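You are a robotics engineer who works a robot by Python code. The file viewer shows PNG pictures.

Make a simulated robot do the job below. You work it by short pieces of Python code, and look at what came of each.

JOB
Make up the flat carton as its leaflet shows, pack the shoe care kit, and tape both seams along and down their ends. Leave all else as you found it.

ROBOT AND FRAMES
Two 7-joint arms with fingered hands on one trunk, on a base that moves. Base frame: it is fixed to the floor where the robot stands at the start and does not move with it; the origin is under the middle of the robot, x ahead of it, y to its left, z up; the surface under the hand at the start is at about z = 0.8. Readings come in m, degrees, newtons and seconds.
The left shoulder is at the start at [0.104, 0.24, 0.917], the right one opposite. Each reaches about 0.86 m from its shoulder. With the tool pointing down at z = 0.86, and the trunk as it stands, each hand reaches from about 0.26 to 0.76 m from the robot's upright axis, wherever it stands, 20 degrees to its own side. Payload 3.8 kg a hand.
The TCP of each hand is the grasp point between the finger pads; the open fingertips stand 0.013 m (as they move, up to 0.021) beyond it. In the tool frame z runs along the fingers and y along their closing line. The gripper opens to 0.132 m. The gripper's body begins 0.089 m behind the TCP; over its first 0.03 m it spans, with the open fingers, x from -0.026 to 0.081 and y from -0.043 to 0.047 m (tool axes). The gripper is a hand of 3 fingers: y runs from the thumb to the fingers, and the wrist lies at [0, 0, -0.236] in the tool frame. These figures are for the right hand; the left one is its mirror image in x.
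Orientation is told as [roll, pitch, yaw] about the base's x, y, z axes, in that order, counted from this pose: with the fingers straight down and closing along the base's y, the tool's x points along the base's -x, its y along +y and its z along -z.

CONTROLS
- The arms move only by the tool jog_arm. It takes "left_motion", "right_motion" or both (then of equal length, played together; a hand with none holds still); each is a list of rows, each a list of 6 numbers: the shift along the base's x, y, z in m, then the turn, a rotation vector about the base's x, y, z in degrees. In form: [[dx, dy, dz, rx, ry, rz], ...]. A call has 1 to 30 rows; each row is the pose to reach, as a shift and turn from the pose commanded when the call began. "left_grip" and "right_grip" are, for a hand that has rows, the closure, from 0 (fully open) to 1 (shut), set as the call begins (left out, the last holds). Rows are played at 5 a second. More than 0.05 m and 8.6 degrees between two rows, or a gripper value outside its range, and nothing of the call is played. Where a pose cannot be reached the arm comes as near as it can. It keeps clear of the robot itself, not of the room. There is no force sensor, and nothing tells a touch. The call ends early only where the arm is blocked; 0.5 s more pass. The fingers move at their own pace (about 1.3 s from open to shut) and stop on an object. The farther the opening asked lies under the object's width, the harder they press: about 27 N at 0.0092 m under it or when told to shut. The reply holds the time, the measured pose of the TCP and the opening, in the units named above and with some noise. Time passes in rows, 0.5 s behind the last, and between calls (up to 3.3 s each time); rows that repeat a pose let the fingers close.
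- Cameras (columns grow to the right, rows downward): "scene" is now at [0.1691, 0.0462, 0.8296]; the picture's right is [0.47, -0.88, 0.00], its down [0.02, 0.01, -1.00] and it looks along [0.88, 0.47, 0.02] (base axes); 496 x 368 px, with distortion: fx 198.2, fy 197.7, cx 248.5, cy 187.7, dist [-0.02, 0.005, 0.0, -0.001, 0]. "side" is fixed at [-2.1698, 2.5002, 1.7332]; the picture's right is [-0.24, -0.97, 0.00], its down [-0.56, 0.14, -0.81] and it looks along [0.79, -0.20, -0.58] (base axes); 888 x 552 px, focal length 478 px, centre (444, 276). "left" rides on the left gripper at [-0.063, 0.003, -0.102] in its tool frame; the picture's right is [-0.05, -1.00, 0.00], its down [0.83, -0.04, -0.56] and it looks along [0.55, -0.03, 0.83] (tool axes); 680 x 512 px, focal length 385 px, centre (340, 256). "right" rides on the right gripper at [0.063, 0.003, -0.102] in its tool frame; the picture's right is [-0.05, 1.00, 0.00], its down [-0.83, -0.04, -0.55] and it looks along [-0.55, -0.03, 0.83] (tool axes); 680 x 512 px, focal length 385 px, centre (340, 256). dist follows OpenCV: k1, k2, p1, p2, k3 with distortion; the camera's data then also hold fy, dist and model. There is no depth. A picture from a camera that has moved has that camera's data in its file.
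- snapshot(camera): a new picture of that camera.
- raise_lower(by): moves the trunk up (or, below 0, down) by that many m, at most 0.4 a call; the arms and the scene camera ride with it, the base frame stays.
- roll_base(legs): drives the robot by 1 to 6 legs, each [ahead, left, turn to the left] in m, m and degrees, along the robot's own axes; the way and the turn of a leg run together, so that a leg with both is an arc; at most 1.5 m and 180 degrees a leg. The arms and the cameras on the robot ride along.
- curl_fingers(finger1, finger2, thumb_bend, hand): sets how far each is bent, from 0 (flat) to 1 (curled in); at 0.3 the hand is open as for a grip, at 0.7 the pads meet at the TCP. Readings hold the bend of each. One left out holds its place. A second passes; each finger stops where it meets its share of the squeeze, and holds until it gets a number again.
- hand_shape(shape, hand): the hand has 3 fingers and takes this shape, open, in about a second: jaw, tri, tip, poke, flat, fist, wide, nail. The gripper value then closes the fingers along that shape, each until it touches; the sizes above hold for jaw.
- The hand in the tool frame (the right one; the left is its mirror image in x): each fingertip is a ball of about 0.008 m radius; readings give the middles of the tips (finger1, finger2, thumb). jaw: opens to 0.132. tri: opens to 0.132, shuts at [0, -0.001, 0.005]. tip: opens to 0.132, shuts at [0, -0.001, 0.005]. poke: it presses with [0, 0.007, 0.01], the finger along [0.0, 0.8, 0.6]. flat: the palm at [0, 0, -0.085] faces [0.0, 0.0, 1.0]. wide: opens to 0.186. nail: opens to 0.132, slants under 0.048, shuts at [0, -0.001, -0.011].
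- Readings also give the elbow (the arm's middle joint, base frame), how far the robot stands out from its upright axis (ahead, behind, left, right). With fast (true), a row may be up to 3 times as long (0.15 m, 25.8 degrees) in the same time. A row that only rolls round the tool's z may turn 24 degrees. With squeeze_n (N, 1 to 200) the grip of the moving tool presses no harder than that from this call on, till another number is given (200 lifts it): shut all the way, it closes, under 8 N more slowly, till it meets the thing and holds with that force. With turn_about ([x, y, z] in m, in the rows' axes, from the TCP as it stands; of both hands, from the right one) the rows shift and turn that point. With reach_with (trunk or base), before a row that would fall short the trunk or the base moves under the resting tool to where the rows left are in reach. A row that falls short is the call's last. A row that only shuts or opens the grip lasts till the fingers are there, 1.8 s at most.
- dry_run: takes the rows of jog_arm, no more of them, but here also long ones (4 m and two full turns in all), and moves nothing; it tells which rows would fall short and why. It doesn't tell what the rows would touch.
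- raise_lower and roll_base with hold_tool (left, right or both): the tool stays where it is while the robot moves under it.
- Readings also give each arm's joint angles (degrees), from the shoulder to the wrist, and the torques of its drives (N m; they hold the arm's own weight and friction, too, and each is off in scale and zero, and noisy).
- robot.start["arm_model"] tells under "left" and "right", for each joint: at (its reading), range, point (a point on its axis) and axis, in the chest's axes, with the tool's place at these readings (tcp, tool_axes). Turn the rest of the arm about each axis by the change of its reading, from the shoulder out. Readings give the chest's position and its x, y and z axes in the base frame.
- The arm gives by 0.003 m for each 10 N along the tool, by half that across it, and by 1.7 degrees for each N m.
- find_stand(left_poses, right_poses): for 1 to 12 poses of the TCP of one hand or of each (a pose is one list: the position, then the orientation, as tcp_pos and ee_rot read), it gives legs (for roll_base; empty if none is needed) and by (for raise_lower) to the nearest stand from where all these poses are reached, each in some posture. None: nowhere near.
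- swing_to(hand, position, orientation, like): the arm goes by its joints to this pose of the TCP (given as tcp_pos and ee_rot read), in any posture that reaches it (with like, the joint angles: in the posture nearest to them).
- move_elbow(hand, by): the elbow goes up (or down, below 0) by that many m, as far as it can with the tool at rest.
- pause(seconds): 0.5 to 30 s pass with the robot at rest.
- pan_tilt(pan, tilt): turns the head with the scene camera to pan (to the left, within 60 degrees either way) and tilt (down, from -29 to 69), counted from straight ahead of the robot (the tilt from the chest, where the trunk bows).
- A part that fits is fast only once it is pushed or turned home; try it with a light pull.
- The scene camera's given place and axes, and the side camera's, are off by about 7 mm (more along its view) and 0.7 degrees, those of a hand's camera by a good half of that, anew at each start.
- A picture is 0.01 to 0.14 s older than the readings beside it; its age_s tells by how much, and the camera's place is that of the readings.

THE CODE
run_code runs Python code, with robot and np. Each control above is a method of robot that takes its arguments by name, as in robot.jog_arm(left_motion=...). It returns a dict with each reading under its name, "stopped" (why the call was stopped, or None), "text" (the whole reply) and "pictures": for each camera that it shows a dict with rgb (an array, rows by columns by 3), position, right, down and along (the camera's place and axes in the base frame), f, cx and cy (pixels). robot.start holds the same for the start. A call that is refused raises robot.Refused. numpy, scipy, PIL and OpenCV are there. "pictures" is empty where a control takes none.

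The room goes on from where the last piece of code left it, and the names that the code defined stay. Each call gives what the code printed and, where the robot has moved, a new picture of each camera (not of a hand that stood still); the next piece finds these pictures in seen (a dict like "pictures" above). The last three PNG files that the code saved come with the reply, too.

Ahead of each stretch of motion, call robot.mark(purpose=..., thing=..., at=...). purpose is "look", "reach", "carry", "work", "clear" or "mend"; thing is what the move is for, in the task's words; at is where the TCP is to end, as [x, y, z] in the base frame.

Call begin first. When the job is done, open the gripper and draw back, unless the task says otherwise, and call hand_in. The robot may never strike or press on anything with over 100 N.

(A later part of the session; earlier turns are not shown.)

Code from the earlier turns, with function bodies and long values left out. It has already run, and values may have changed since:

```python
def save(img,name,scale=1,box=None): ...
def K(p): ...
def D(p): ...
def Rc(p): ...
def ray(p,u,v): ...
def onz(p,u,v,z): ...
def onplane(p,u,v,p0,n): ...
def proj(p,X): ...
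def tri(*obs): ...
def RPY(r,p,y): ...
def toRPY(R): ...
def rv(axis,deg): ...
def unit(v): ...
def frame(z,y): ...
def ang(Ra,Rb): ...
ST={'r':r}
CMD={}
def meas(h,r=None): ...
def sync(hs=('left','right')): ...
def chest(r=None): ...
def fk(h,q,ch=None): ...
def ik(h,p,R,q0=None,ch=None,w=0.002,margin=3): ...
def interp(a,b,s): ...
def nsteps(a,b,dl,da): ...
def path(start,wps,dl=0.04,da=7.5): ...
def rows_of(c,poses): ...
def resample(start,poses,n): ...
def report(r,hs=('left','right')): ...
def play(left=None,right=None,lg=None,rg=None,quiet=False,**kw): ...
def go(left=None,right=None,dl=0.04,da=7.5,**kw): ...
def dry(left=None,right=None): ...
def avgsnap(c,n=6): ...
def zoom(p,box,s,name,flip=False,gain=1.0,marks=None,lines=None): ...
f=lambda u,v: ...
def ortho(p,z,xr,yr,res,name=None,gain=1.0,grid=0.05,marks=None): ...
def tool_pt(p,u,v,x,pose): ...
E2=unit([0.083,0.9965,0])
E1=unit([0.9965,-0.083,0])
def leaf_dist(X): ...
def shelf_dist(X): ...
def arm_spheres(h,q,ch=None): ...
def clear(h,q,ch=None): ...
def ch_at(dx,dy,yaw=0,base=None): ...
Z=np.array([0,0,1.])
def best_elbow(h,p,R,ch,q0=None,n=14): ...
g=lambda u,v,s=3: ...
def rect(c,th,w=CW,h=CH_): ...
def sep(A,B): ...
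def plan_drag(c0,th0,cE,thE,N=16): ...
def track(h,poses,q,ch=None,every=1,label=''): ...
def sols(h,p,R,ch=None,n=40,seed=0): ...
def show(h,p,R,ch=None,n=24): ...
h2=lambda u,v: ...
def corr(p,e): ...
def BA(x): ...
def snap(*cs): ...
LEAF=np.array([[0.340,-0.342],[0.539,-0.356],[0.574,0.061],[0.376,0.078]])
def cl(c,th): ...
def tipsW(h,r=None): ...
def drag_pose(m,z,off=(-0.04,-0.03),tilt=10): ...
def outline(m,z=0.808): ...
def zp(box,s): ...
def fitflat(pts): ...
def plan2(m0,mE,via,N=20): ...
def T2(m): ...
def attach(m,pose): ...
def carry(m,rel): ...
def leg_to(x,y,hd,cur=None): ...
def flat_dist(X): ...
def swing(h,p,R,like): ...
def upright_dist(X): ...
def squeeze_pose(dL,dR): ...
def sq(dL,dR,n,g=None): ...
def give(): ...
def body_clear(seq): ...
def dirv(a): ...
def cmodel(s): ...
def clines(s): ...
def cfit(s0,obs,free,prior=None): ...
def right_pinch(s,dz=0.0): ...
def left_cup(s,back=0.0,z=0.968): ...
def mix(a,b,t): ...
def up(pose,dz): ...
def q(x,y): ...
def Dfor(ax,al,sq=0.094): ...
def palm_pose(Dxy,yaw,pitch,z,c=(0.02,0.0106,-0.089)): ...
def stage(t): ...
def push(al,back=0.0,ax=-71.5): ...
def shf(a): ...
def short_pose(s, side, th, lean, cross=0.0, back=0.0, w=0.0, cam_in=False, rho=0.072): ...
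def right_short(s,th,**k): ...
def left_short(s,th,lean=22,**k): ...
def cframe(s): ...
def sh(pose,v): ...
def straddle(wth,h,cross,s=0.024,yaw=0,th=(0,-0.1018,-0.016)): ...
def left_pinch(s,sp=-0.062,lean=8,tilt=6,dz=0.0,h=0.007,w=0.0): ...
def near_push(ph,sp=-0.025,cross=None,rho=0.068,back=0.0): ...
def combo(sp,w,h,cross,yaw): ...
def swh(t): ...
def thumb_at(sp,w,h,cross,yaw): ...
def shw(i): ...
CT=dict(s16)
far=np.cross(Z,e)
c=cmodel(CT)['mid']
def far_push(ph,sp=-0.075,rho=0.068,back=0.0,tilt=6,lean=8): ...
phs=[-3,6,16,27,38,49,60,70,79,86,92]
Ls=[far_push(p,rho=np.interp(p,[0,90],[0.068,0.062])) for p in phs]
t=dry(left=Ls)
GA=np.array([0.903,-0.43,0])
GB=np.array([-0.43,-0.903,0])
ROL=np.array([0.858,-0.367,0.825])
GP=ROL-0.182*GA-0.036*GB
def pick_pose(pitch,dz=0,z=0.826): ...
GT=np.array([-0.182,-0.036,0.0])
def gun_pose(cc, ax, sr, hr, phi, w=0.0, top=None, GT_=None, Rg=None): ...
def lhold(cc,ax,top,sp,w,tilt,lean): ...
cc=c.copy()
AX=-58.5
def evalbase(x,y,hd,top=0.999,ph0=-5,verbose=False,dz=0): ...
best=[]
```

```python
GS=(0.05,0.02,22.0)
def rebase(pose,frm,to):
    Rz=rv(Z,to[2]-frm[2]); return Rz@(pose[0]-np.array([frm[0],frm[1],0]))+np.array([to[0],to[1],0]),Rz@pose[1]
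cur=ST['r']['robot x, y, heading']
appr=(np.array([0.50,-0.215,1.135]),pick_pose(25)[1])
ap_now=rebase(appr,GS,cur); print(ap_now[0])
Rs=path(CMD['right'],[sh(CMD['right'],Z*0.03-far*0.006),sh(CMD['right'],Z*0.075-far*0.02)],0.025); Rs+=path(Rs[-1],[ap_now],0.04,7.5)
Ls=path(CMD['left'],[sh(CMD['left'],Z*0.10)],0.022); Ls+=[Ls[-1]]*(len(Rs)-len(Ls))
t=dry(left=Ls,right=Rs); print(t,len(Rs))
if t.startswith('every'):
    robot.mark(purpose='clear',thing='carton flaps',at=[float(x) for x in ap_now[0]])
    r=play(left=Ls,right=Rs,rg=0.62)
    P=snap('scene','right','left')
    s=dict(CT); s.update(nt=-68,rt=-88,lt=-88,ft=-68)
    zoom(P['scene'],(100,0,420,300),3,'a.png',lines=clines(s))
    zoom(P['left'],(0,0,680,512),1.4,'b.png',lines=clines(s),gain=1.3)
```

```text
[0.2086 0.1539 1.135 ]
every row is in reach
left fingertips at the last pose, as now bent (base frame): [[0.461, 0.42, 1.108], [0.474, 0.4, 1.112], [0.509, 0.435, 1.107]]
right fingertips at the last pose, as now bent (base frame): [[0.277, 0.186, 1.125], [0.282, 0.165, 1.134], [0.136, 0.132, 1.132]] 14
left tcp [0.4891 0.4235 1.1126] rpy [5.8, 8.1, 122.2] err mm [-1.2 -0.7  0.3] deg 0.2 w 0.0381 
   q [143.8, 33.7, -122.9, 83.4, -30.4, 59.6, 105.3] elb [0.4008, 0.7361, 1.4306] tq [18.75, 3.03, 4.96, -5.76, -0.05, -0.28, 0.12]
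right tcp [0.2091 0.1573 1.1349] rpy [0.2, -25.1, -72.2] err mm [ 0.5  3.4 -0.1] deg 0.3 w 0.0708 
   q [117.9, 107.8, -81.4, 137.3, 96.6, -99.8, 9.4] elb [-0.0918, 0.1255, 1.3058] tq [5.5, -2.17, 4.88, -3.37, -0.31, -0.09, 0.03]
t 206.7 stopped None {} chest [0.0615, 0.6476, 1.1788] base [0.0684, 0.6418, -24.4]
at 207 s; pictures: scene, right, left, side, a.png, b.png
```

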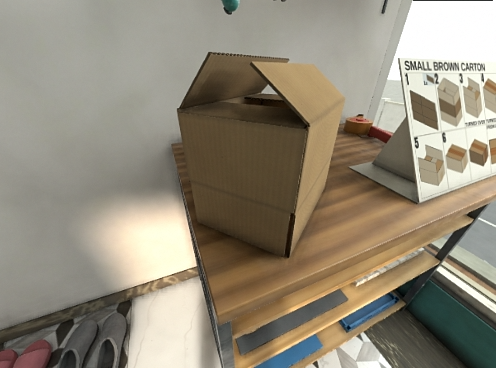

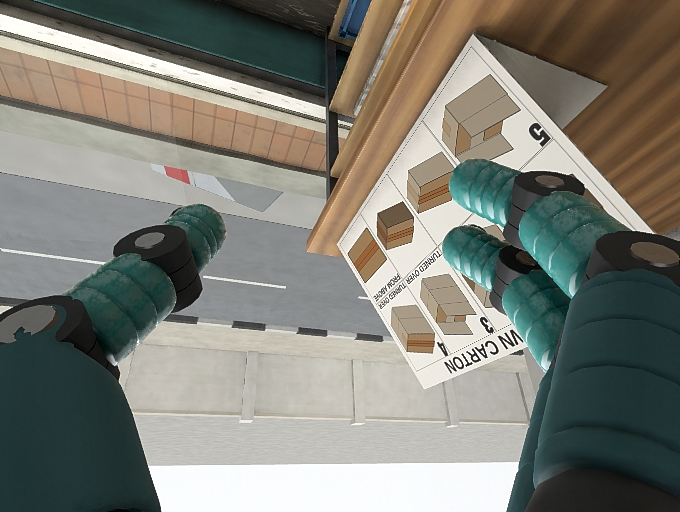

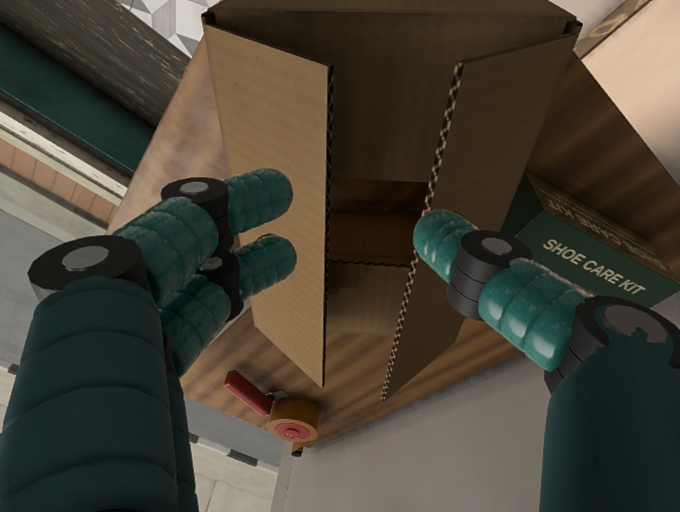

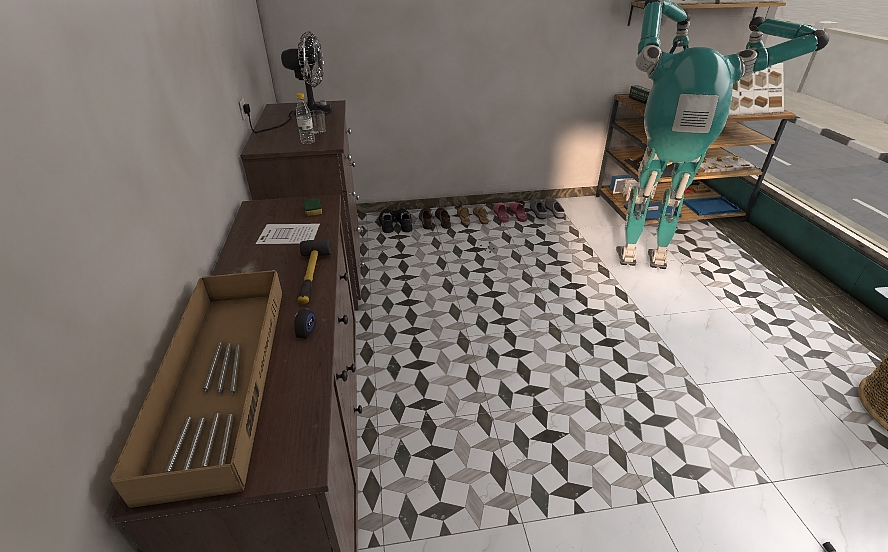

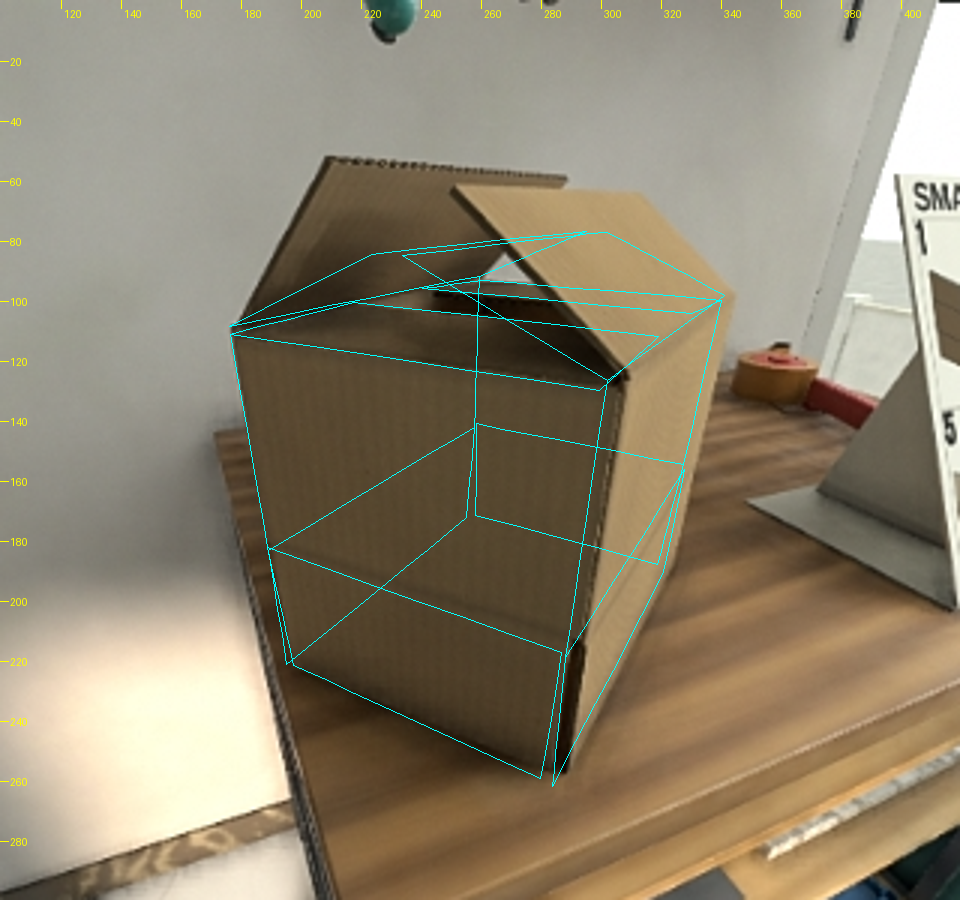

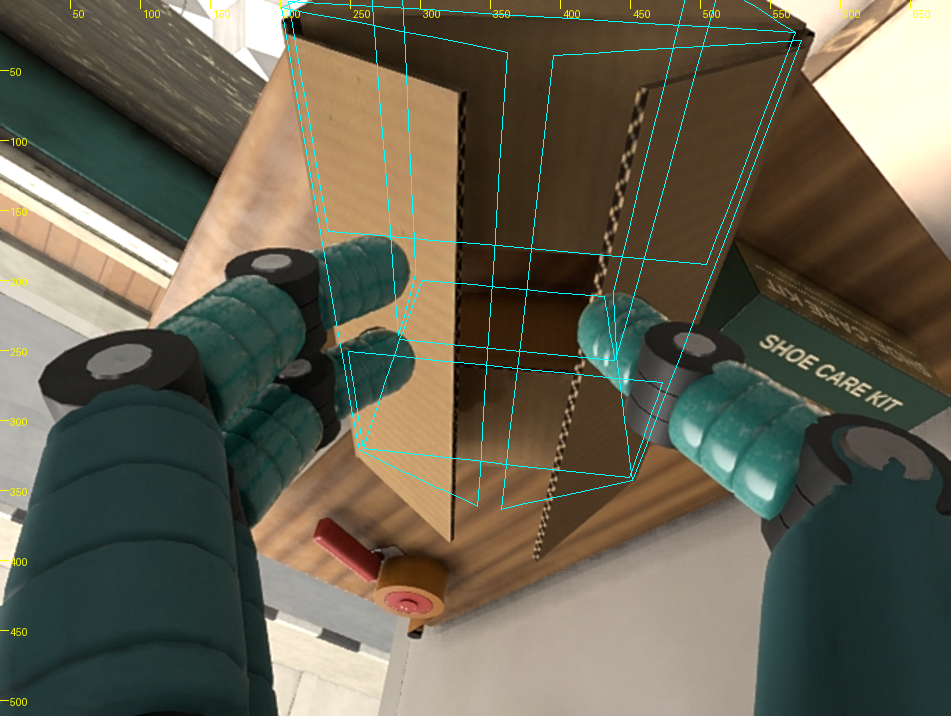

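```python
ps=P['scene']; pl=P['left']; pr=P['right']
obs=[(ps,'nte0',q(452,187)),(ps,'nte1',q(640,193)),(ps,'fte1',q(328,158)),(ps,'fte0',q(566,178)),(ps,'fth1',q(229,328)),(ps,'nbe0',q(567,772)),(ps,'nbh0',q(586,643)),(ps,'nth0',q(629,373)),(ps,'nth1',q(735,296)),(ps,'lbe0',q(289,655)),
 (pl,'nte0',(331,66)),(pl,'nte1',(323,386)),(pl,'fte1',(460,63)),(pl,'fte0',(383,400)),(pl,'nth0',(203,15)),(pl,'fth1',(581,24))]
s.update(nt=-50,ft=-42)
s17=cfit(s,obs,['x','y','z','ax','al','rx','ry','nt','ft','nb','lb'],prior={'rx':(0,1),'ry':(0,1),'z':(0.940,0.002),'nb':(0,3),'lb':(1,3)})
CT=dict(s17); CT.update(z=0.940,rx=0,ry=0); c=cmodel(CT)['mid']; e=dirv(CT['ax']); far=np.cross(Z,e); print(c)
pw=snap('side')['side']
for uv in ((755,218),(820,268),(888,328)): print(onz(pw,*uv,0.0).round(2))
print(ST['r']['stands out'])
zoom(pw,(560,0,888,340),2.7,'a.png')
```

```text
{'x': 0.4043, 'y': 0.4139, 'ax': -58.3, 'al': 87.6, 'z': 0.9404, 'rx': -0.6, 'ry': 0.2, 'nt': -52.4, 'ft': -43.4, 'lt': -88, 'nb': 3.8, 'lb': -0.3, 'fb': 2.4, 'rt': -88} res [5.5 2.7 4.6 1.4 0.8 3.3 5.2 6.3 2.6 5.  0.7 0.1 1.  1.4 3.5 6.9]
[0.5354 0.3605 0.94  ]
[ 0.35 -0.53 -0.  ]
[-0.31 -0.43  0.  ]
[-0.86 -0.3   0.  ]
[0.515, 0.28, 0.301, 0.612]
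at 207 s; pictures: a.png
```

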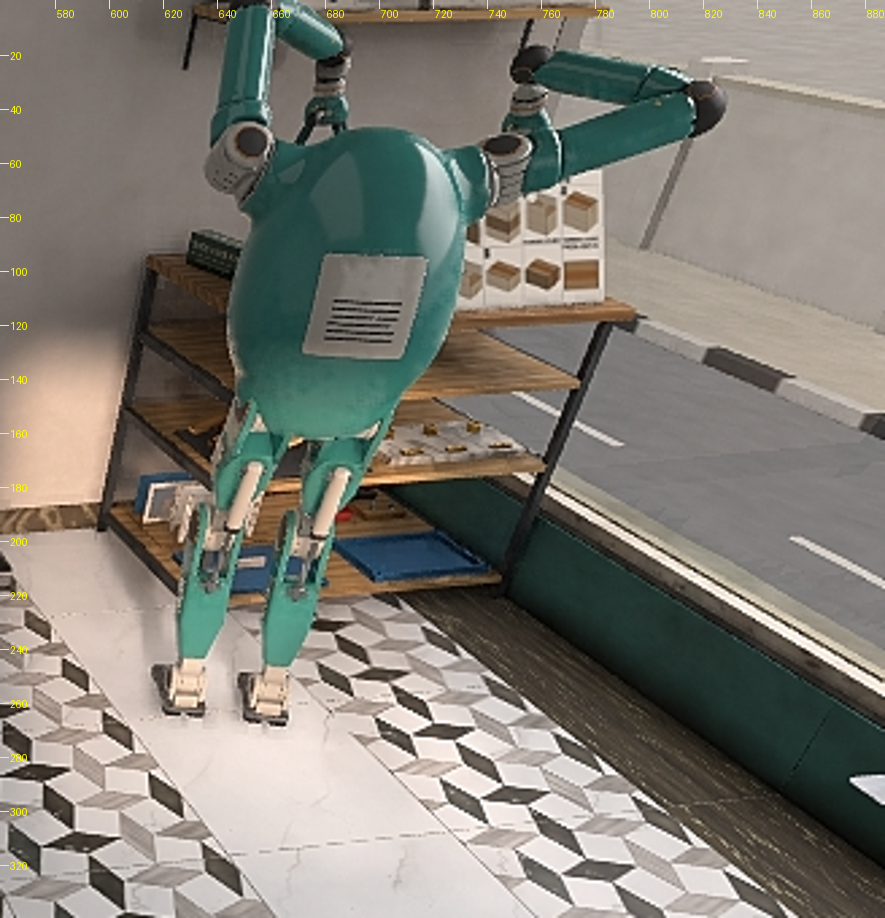

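```python
zoom(pr,(0,0,400,260),2.4,'a.png',gain=1.5); zoom(pl,(0,0,260,260),3.4,'b.png',gain=2.0)
print(proj(pw,np.array([0.375,0.528,0.798])+0.924*(-E2)), proj(pw,np.array([0.375,0.528,0.0])+0.90*(-E2)+0.02*E1))
```

```text
[790.185  113.8755] [739.8077 222.1946]
at 207 s; pictures: a.png, b.png
```

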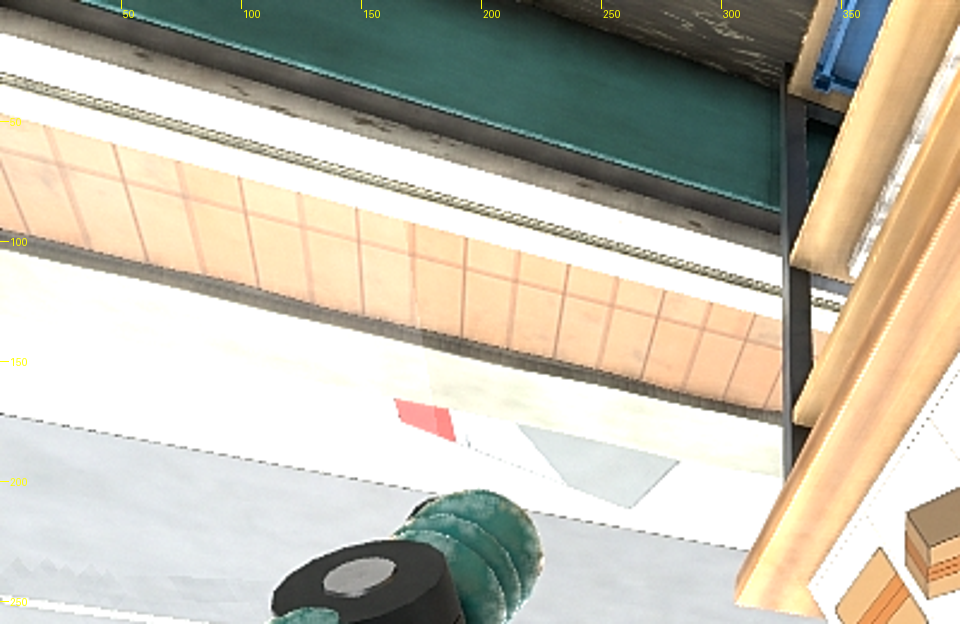

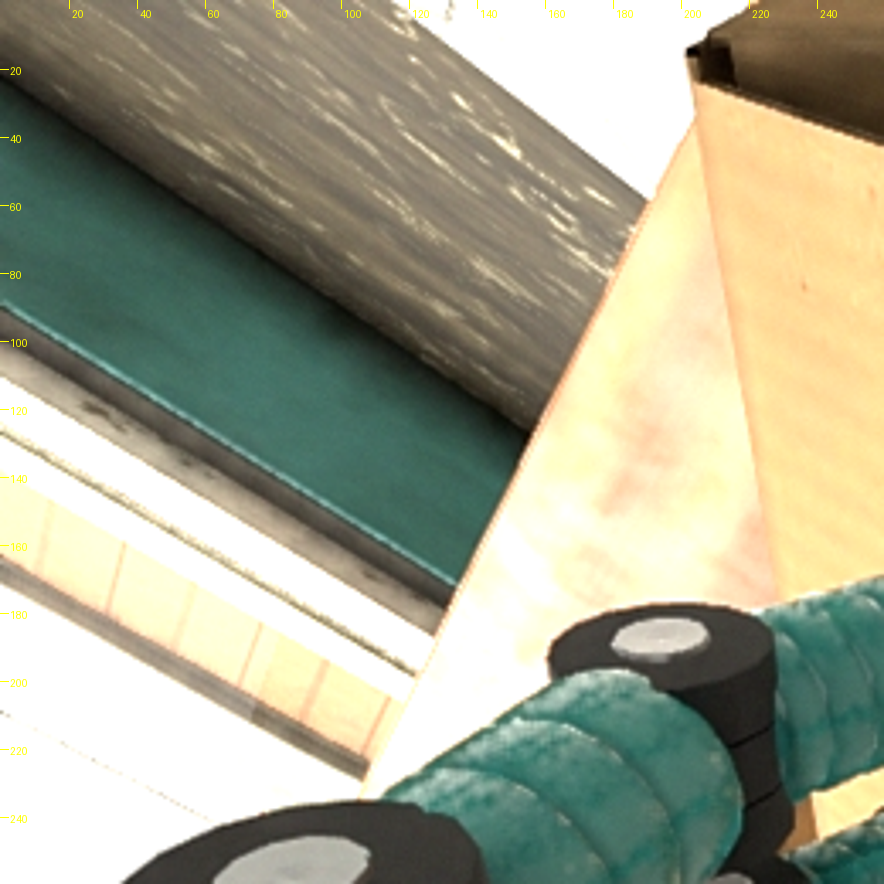

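```python
for p_,uv in ((pr,(220,0)),(pr,(324,39)),(pl,(0,23)),(pl,(155,127)),(pr,(329,26))): X=onz(p_,*uv,0.0); print(X.round(3),round((X-np.array([0.375,0.528,0]))@E2,3))
def wallgap(X): return (X-np.array([0.375,0.528,0]))@E2+0.985
for GSx in ((0.05,0.02,22),(0.06,0.10,24),(0.06,0.13,26),(0.07,0.15,28)):
    ch=ch_at(*GSx); a0=rebase(CMD['right'],ST['r']['robot x, y, heading'],GSx)
    ps_=path(a0,[(np.array([0.60,-0.225,1.12]),pick_pose(22)[1]),(np.array([0.69,-0.25,1.0]),pick_pose(12)[1]),pick_pose(5)],0.04)
    qs=np.array(ST['r']['right_joint angles'],float); gm=9;lm=9
    for p_,R_ in ps_:
        qs,e1,e2=ik('right',p_,R_,qs,ch); el=fk('right',qs,ch)[2][3]; gm=min(gm,wallgap(el)); lm=min(lm,clear('right',qs,ch)['leaf'])
    print(GSx,a0[0].round(2),'elbow gap',round(gm,3),'leaf',lm,np.round(qs),round(e1,1),el.round(2))
```

```text
[ 0.028 -0.38   0.   ] -0.933
[ 0.341 -0.415  0.   ] -0.942
[-0.36  -0.356  0.   ] -0.941
[ 0.127 -0.391  0.   ] -0.936
[ 0.347 -0.372  0.   ] -0.899
(0.05, 0.02, 22) [ 0.5  -0.21  1.13] elbow gap 0.009 leaf 0.037 [ 79.  75. -96.  70. 101. -59. -32.] 0.0 [ 0.45 -0.35  1.19]
(0.06, 0.1, 24) [ 0.52 -0.12  1.13] elbow gap 0.067 leaf 0.045 [  78.   85. -104.   71.  110.  -54.  -44.] 0.0 [ 0.44 -0.3   1.21]
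(0.06, 0.13, 26) [ 0.53 -0.07  1.14] elbow gap 0.088 leaf 0.047 [  79.   89. -109.   69.  115.  -51.  -50.] 0.0 [ 0.44 -0.28  1.22]
(0.07, 0.15, 28) [ 0.54 -0.04  1.13] elbow gap 0.103 leaf 0.054 [  81.   93. -116.   72.  119.  -47.  -53.] 0.0 [ 0.45 -0.26  1.23]
at 207 s; pictures: none, as the robot has not moved
```

```python
def wallgap(X): return (X-np.array([0.375,0.528,0]))@E2+0.938
for GSx in ((0.08,0.16,20),(0.08,0.16,28),(0.08,0.2,24),(0.08,0.2,30),(0.08,0.24,30),(0.10,0.2,28)):
  for pit in (5,12):
    ch=ch_at(*GSx); a0=rebase(CMD['right'],ST['r']['robot x, y, heading'],GSx)
    ps_=path(a0,[(np.array([0.62,-0.17,1.12]),pick_pose(25)[1]),(np.array([0.69,-0.24,1.0]),pick_pose(18)[1]),pick_pose(pit)],0.04)
    qs=np.array(ST['r']['right_joint angles'],float); gm=9;lm=9;sm=9
    for p_,R_ in ps_:
        qs,e1,e2=ik('right',p_,R_,qs,ch); el=fk('right',qs,ch)[2][3]; gm=min(gm,wallgap(el)); cl=clear('right',qs,ch); lm=min(lm,cl['leaf']); sm=min(sm,cl['shelf'])
    print(GSx,pit,a0[0].round(2),'elbow gap',round(gm,3),'leaf',lm,'shelf',sm,np.round(qs),round(e1,1),el.round(2))
```

```text
(0.08, 0.16, 20) 5 [ 0.52 -0.09  1.13] elbow gap 0.076 leaf 0.039 shelf 0.093 [  77.   84. -102.   66.  112.  -54.  -52.] 0.0 [ 0.43 -0.27  1.21]
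(0.08, 0.16, 20) 12 [ 0.52 -0.09  1.13] elbow gap 0.076 leaf 0.032 shelf 0.093 [  79.   88. -105.   76.  101.  -46.  -41.] 0.0 [ 0.42 -0.28  1.22]
(0.08, 0.16, 28) 5 [ 0.55 -0.03  1.13] elbow gap 0.079 leaf 0.056 shelf 0.093 [  81.   95. -116.   73.  119.  -47.  -54.] 0.0 [ 0.45 -0.26  1.24]
(0.08, 0.16, 28) 12 [ 0.55 -0.03  1.13] elbow gap 0.079 leaf 0.047 shelf 0.093 [  83.   98. -119.   82.  105.  -39.  -41.] 0.0 [ 0.44 -0.27  1.25]
(0.08, 0.2, 24) 5 [ 0.54 -0.02  1.13] elbow gap 0.105 leaf 0.045 shelf 0.093 [  77.   90. -111.   64.  123.  -50.  -62.] 0.0 [ 0.44 -0.23  1.22]
(0.08, 0.2, 24) 12 [ 0.54 -0.02  1.13] elbow gap 0.105 leaf 0.038 shelf 0.093 [  80.   94. -115.   74.  112.  -41.  -51.] 0.0 [ 0.42 -0.24  1.23]
(0.08, 0.2, 30) 5 [0.56 0.03 1.13] elbow gap 0.11 leaf 0.058 shelf 0.093 [  82.   97. -125.   68.  130.  -45.  -66.] 0.0 [ 0.45 -0.21  1.24]
(0.08, 0.2, 30) 12 [0.56 0.03 1.13] elbow gap 0.11 leaf 0.048 shelf 0.093 [  86.  101. -129.   78.  117.  -35.  -54.] 0.0 [ 0.44 -0.22  1.25]
(0.08, 0.24, 30) 5 [0.56 0.07 1.13] elbow gap 0.143 leaf 0.054 shelf 0.093 [  79.   96. -129.   60.  142.  -46.  -78.] 0.0 [ 0.46 -0.17  1.23]
(0.08, 0.24, 30) 12 [0.56 0.07 1.13] elbow gap 0.143 leaf 0.046 shelf 0.093 [  85.  100. -133.   71.  130.  -35.  -68.] 0.0 [ 0.44 -0.18  1.25]
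(0.1, 0.2, 28) 5 [0.57 0.01 1.13] elbow gap 0.104 leaf 0.061 shelf 0.093 [  84.   98. -125.   73.  125.  -44.  -62.] 0.0 [ 0.46 -0.23  1.25]
(0.1, 0.2, 28) 12 [0.57 0.01 1.13] elbow gap 0.104 leaf 0.049 shelf 0.093 [  88.  102. -128.   82.  111.  -36.  -49.] 0.0 [ 0.44 -0.24  1.26]
at 207 s; pictures: none, as the robot has not moved
```

```python
GS=(0.075,0.19,26.0)
robot.mark(purpose='reach',thing='tape gun',at=[float(x) for x in pick_pose(5)[0]])
r=robot.roll_base(legs=[leg_to(*GS)]); ST['r']=r; sync(); report(r,['left','right']); print(r['stopped'])
P=snap('scene','right')
save(P['right'],'c.png',1.4); save(P['scene'],'a.png',2)
```

```text
left tcp [0.512  0.3748 1.1129] rpy [5.9, 8.2, 172.1] err mm [0. 0. 0.] deg 0.0 w 0.0381 
   q [143.8, 33.7, -122.9, 83.4, -30.4, 59.6, 105.3] elb [0.2156, 0.5089, 1.4306] tq [18.7, 3.24, 5.29, -5.81, 0.0, -0.25, 0.07]
right tcp [ 0.5356 -0.0115  1.1325] rpy [0.0, -25.2, -22.3] err mm [0. 0. 0.] deg 0.0 w 0.0708 
   q [117.9, 107.5, -81.5, 137.0, 96.6, -99.9, 9.5] elb [0.3681, -0.2598, 1.3066] tq [5.51, -1.69, 4.84, -2.95, -0.41, -0.02, 0.02]
t 211.4 stopped None {} chest [0.0658, 0.1891, 1.1786] base [0.0791, 0.194, 25.5]
None
at 211 s; pictures: scene, right, left, side, c.png, a.png
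```

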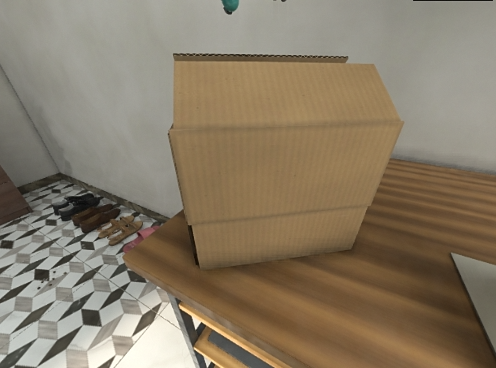

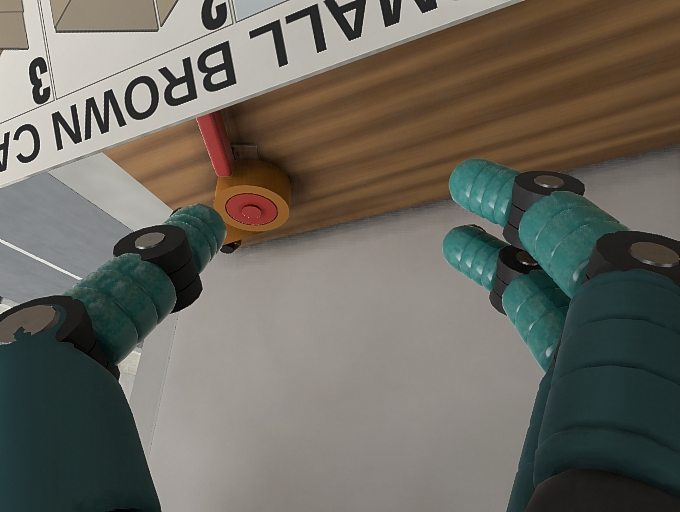

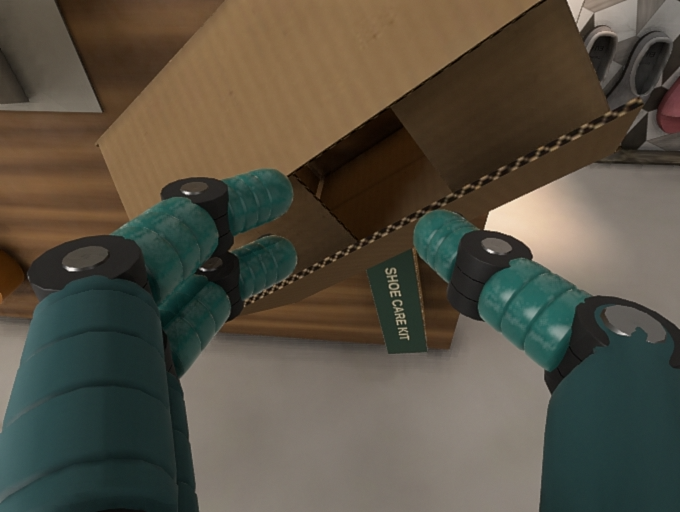

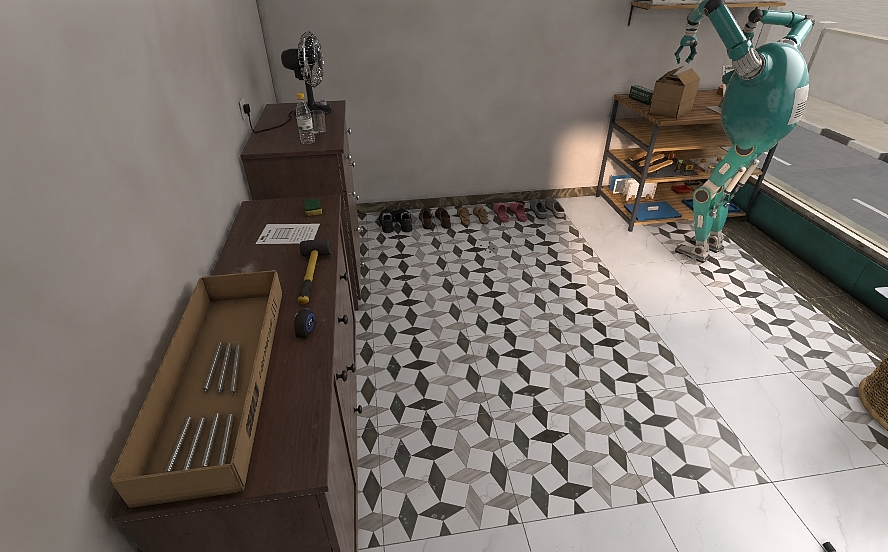

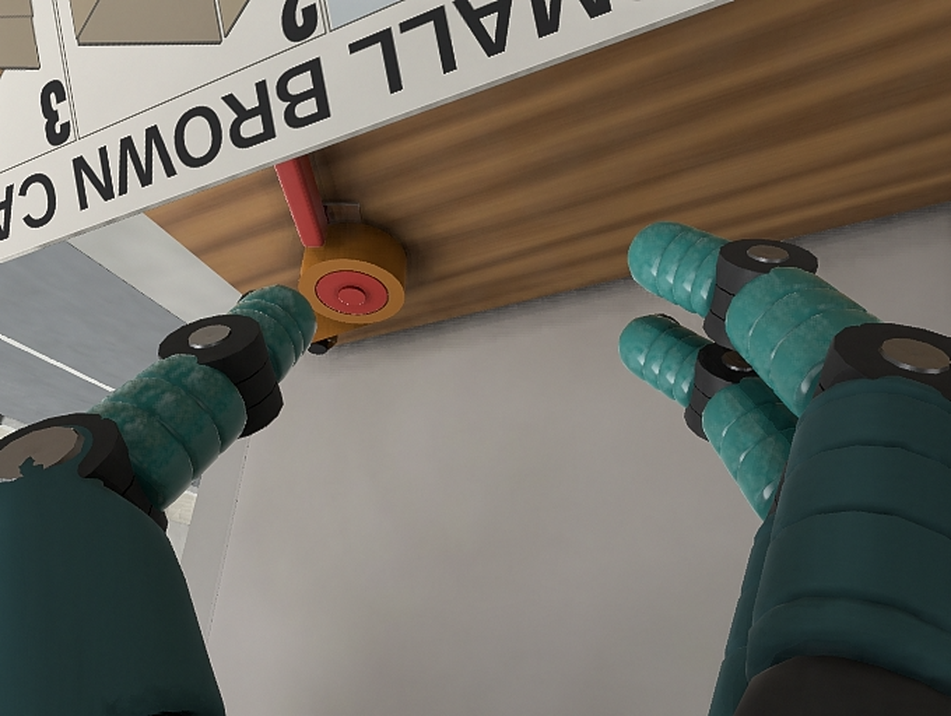

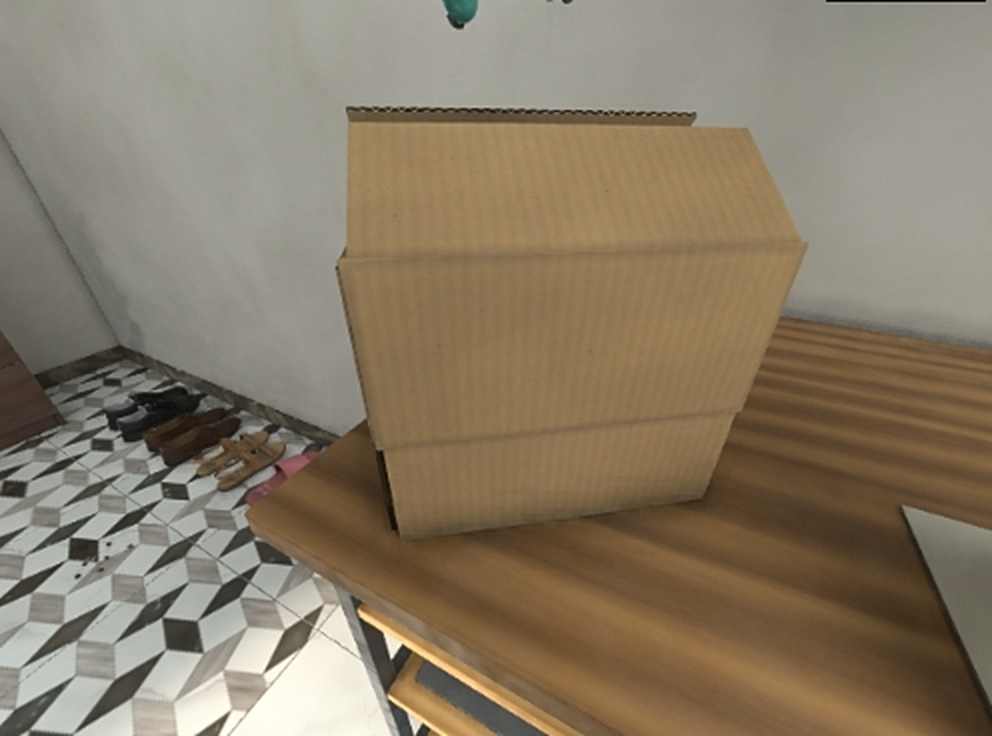

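```python
GP1=[P['right']]
def rcheck():
    qq=ST['r']['right_joint angles']; el=np.array(ST['r']['right_elbow']); print('clear',clear('right',qq),'elbow wall gap',round(wallgap(el),3))
w1=(np.array([0.625,-0.12,1.115]),pick_pose(24)[1]); w2=(np.array([0.675,-0.205,1.02]),pick_pose(15)[1]); w3=(pick_pose(5)[0]+np.array([-0.008,0.004,0.10]),pick_pose(7)[1])
print(dry(right=path(CMD['right'],[w1,w2,w3,pick_pose(5)],0.04)))
r=go(right=[w1,w2],dl=0.035); rcheck()
P=snap('right'); GP1.append(P['right']); save(P['right'],'c.png',1.4)
```

```text
every row is in reach
right fingertips at the last pose, as now bent (base frame): [[0.717, -0.213, 0.822], [0.739, -0.223, 0.824], [0.69, -0.296, 0.824]]
right tcp [ 0.6741 -0.2061  1.0228] rpy [0.1, -14.8, -25.6] err mm [-0.9 -1.1  2.8] deg 0.3 w 0.0708 
   q [96.3, 114.4, -95.9, 97.5, 94.3, -72.4, -35.7] elb [0.3422, -0.284, 1.2846] tq [5.71, 2.73, 7.01, -1.58, -0.31, 0.27, 0.08]
t 213.7 stopped None {} chest [0.0657, 0.1887, 1.1787] base [0.0791, 0.1938, 25.5]
clear {'leaf': 0.069, 'shelf': 0.079, 'table': 0.272} elbow wall gap 0.126
at 214 s; pictures: scene, right, side, c.png
```

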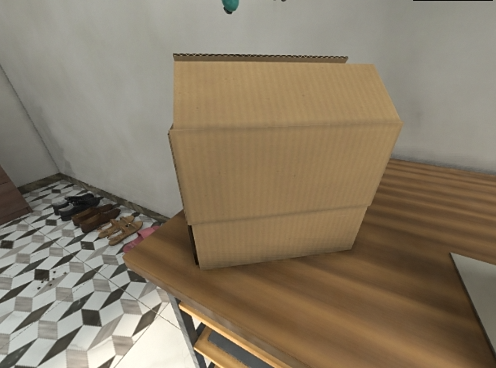

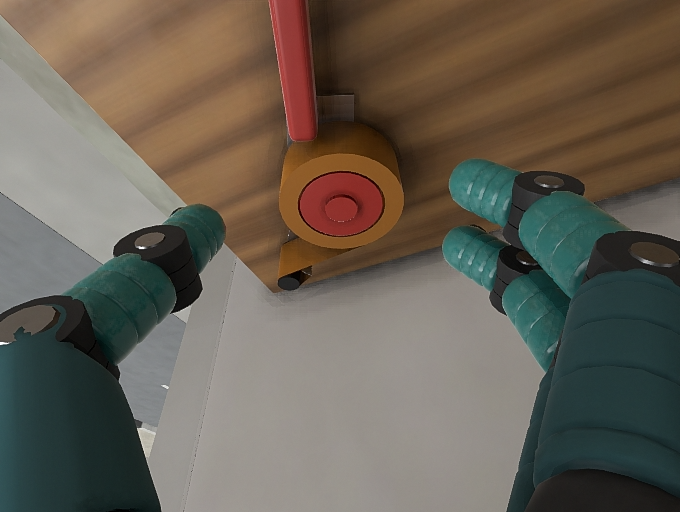

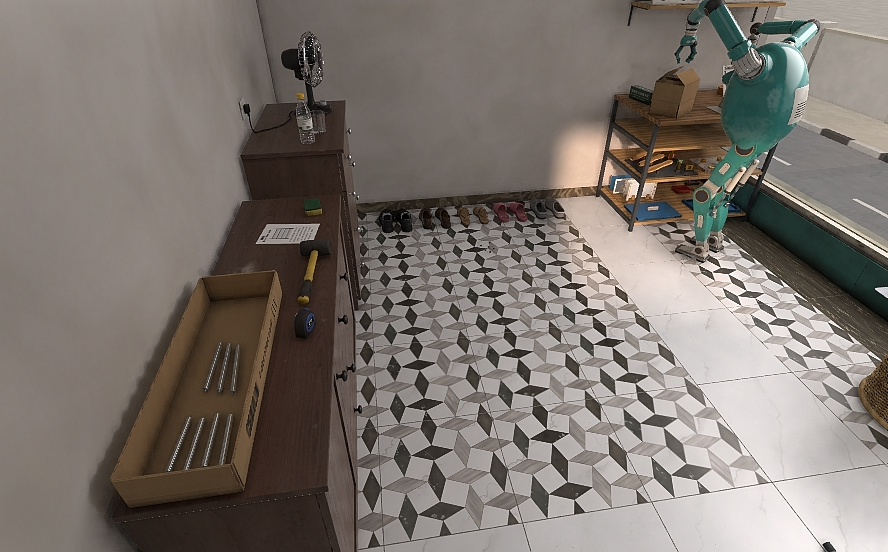

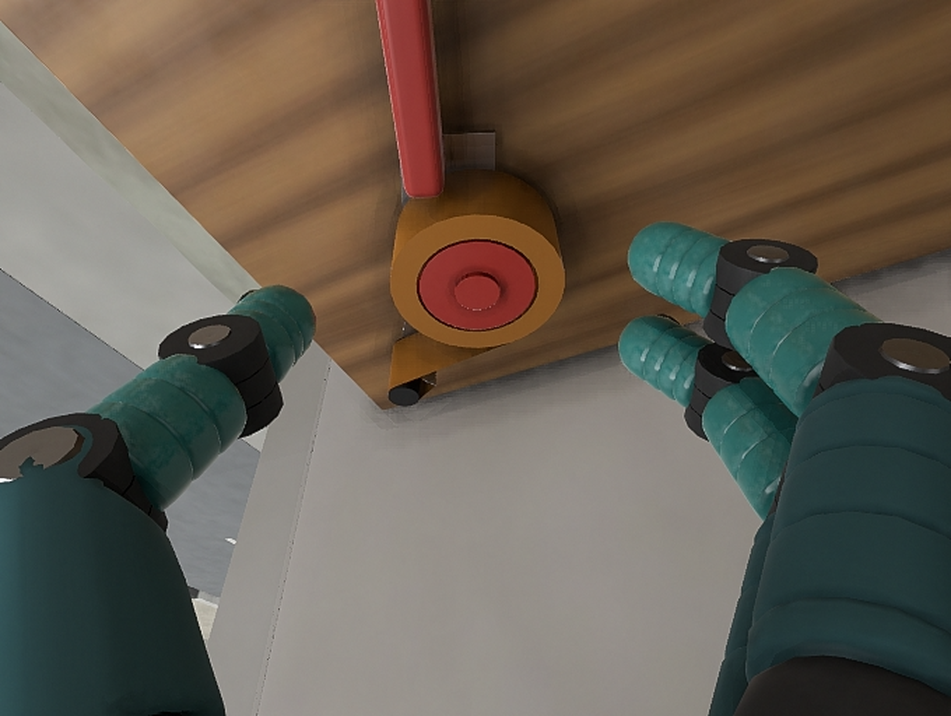

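```python
r=go(right=[w3],dl=0.03); rcheck()
P=snap('right'); GP1.append(P['right'])
zoom(GP1[1],(255,200,395,310),7,'a.png',gain=1.6)
zoom(P['right'],(0,0,680,512),1.4,'c.png',marks=[GP,ROL,np.array([0.795,-0.268,0.86]),np.array([0.858,-0.367,0.86])],gain=1.3)
```

```text
right tcp [ 0.7026 -0.2525  0.9269] rpy [-0.1, -6.8, -25.6] err mm [ 1.5 -0.3  0.9] deg 0.3 w 0.0708 
   q [88.0, 102.2, -107.8, 75.1, 110.8, -61.2, -53.9] elb [0.398, -0.2564, 1.2686] tq [7.37, 5.79, 5.55, -2.38, -0.14, 0.17, 0.05]
t 215.0 stopped None {} chest [0.0636, 0.1893, 1.1795] base [0.0791, 0.1938, 25.5]
clear {'leaf': 0.101, 'shelf': 0.131, 'table': 0.179} elbow wall gap 0.158
at 215 s; pictures: scene, right, side, a.png, c.png
```

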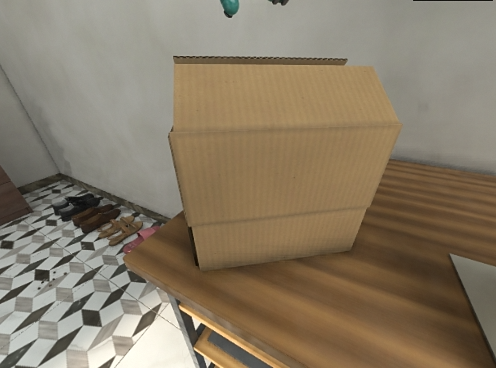

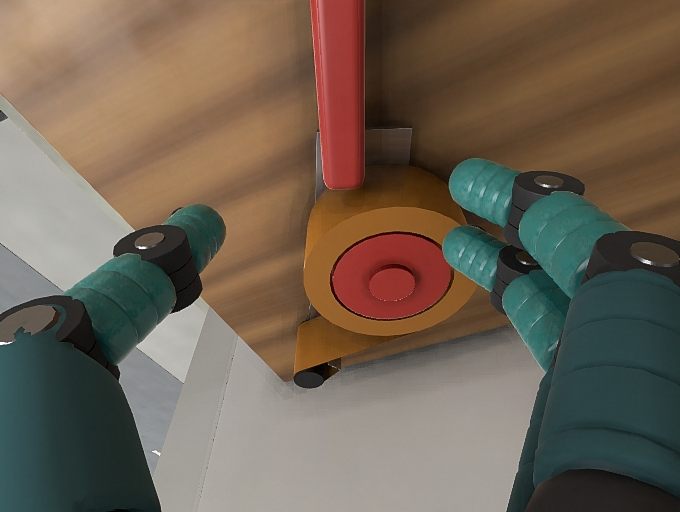

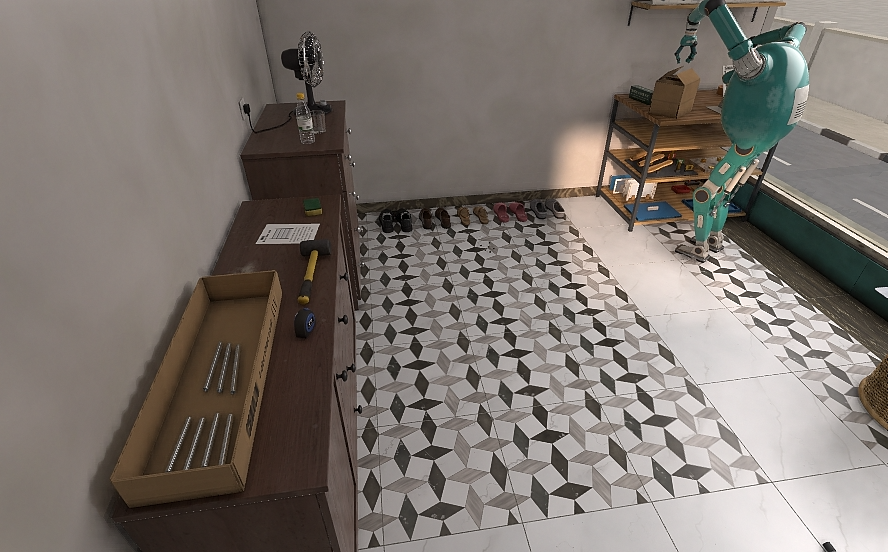

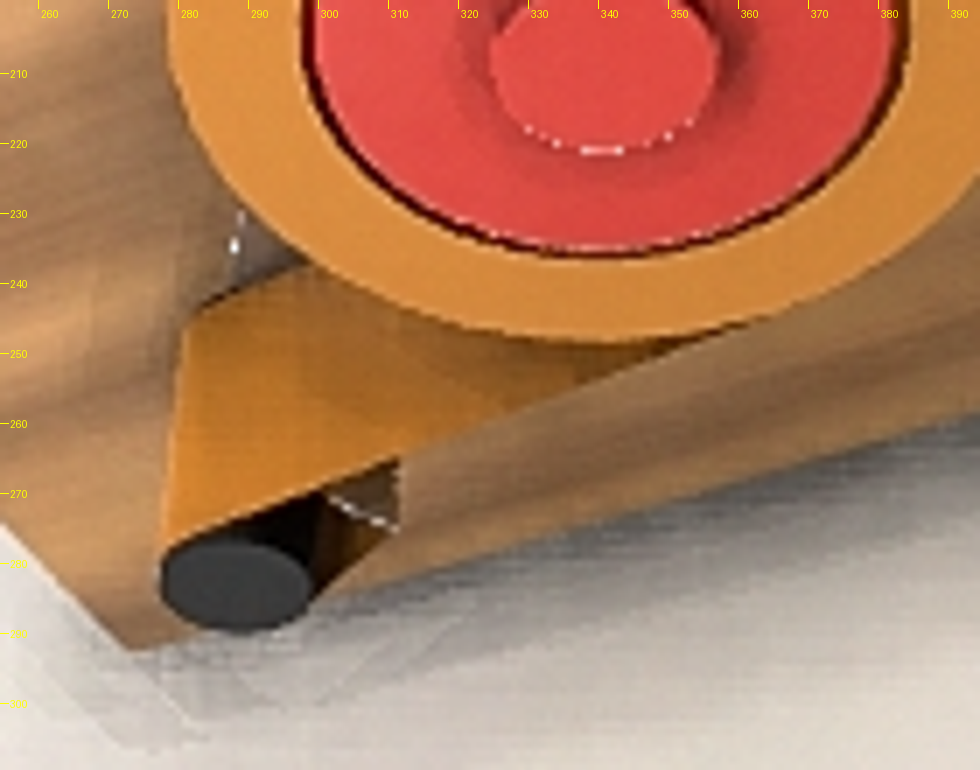

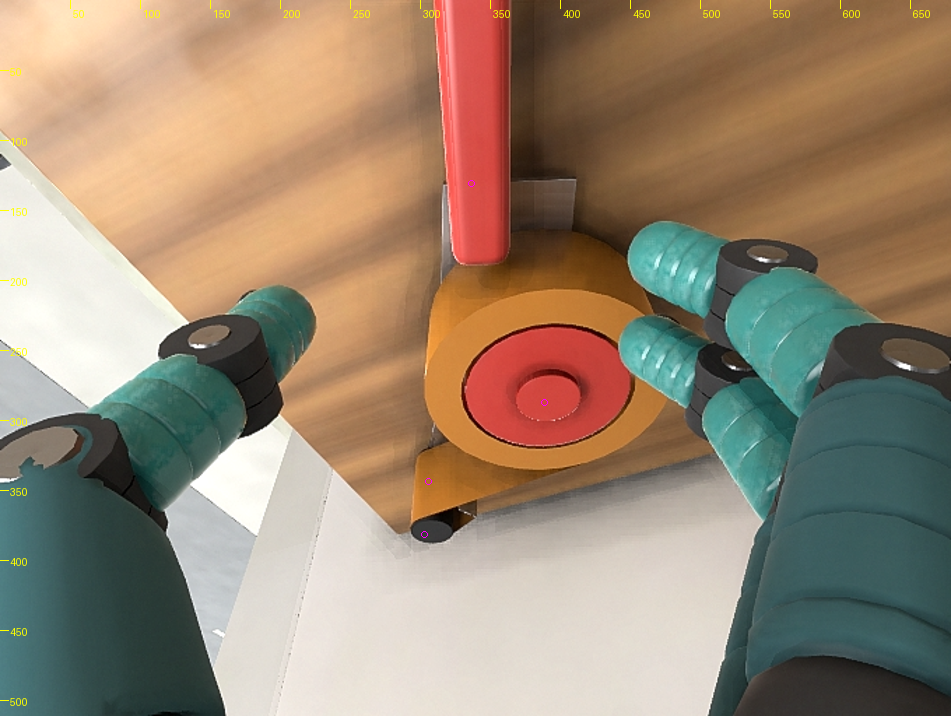

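```python
p0,p1,p2=GP1
zoom(p2,(280,300,400,400),8,'a.png',gain=1.6)
zoom(p2,(290,0,430,210),4.2,'b.png',gain=1.3)
zoom(p1,(255,0,375,160),5.5,'c.png',gain=1.3)
```

```text
at 215 s; pictures: a.png, b.png, c.png
```

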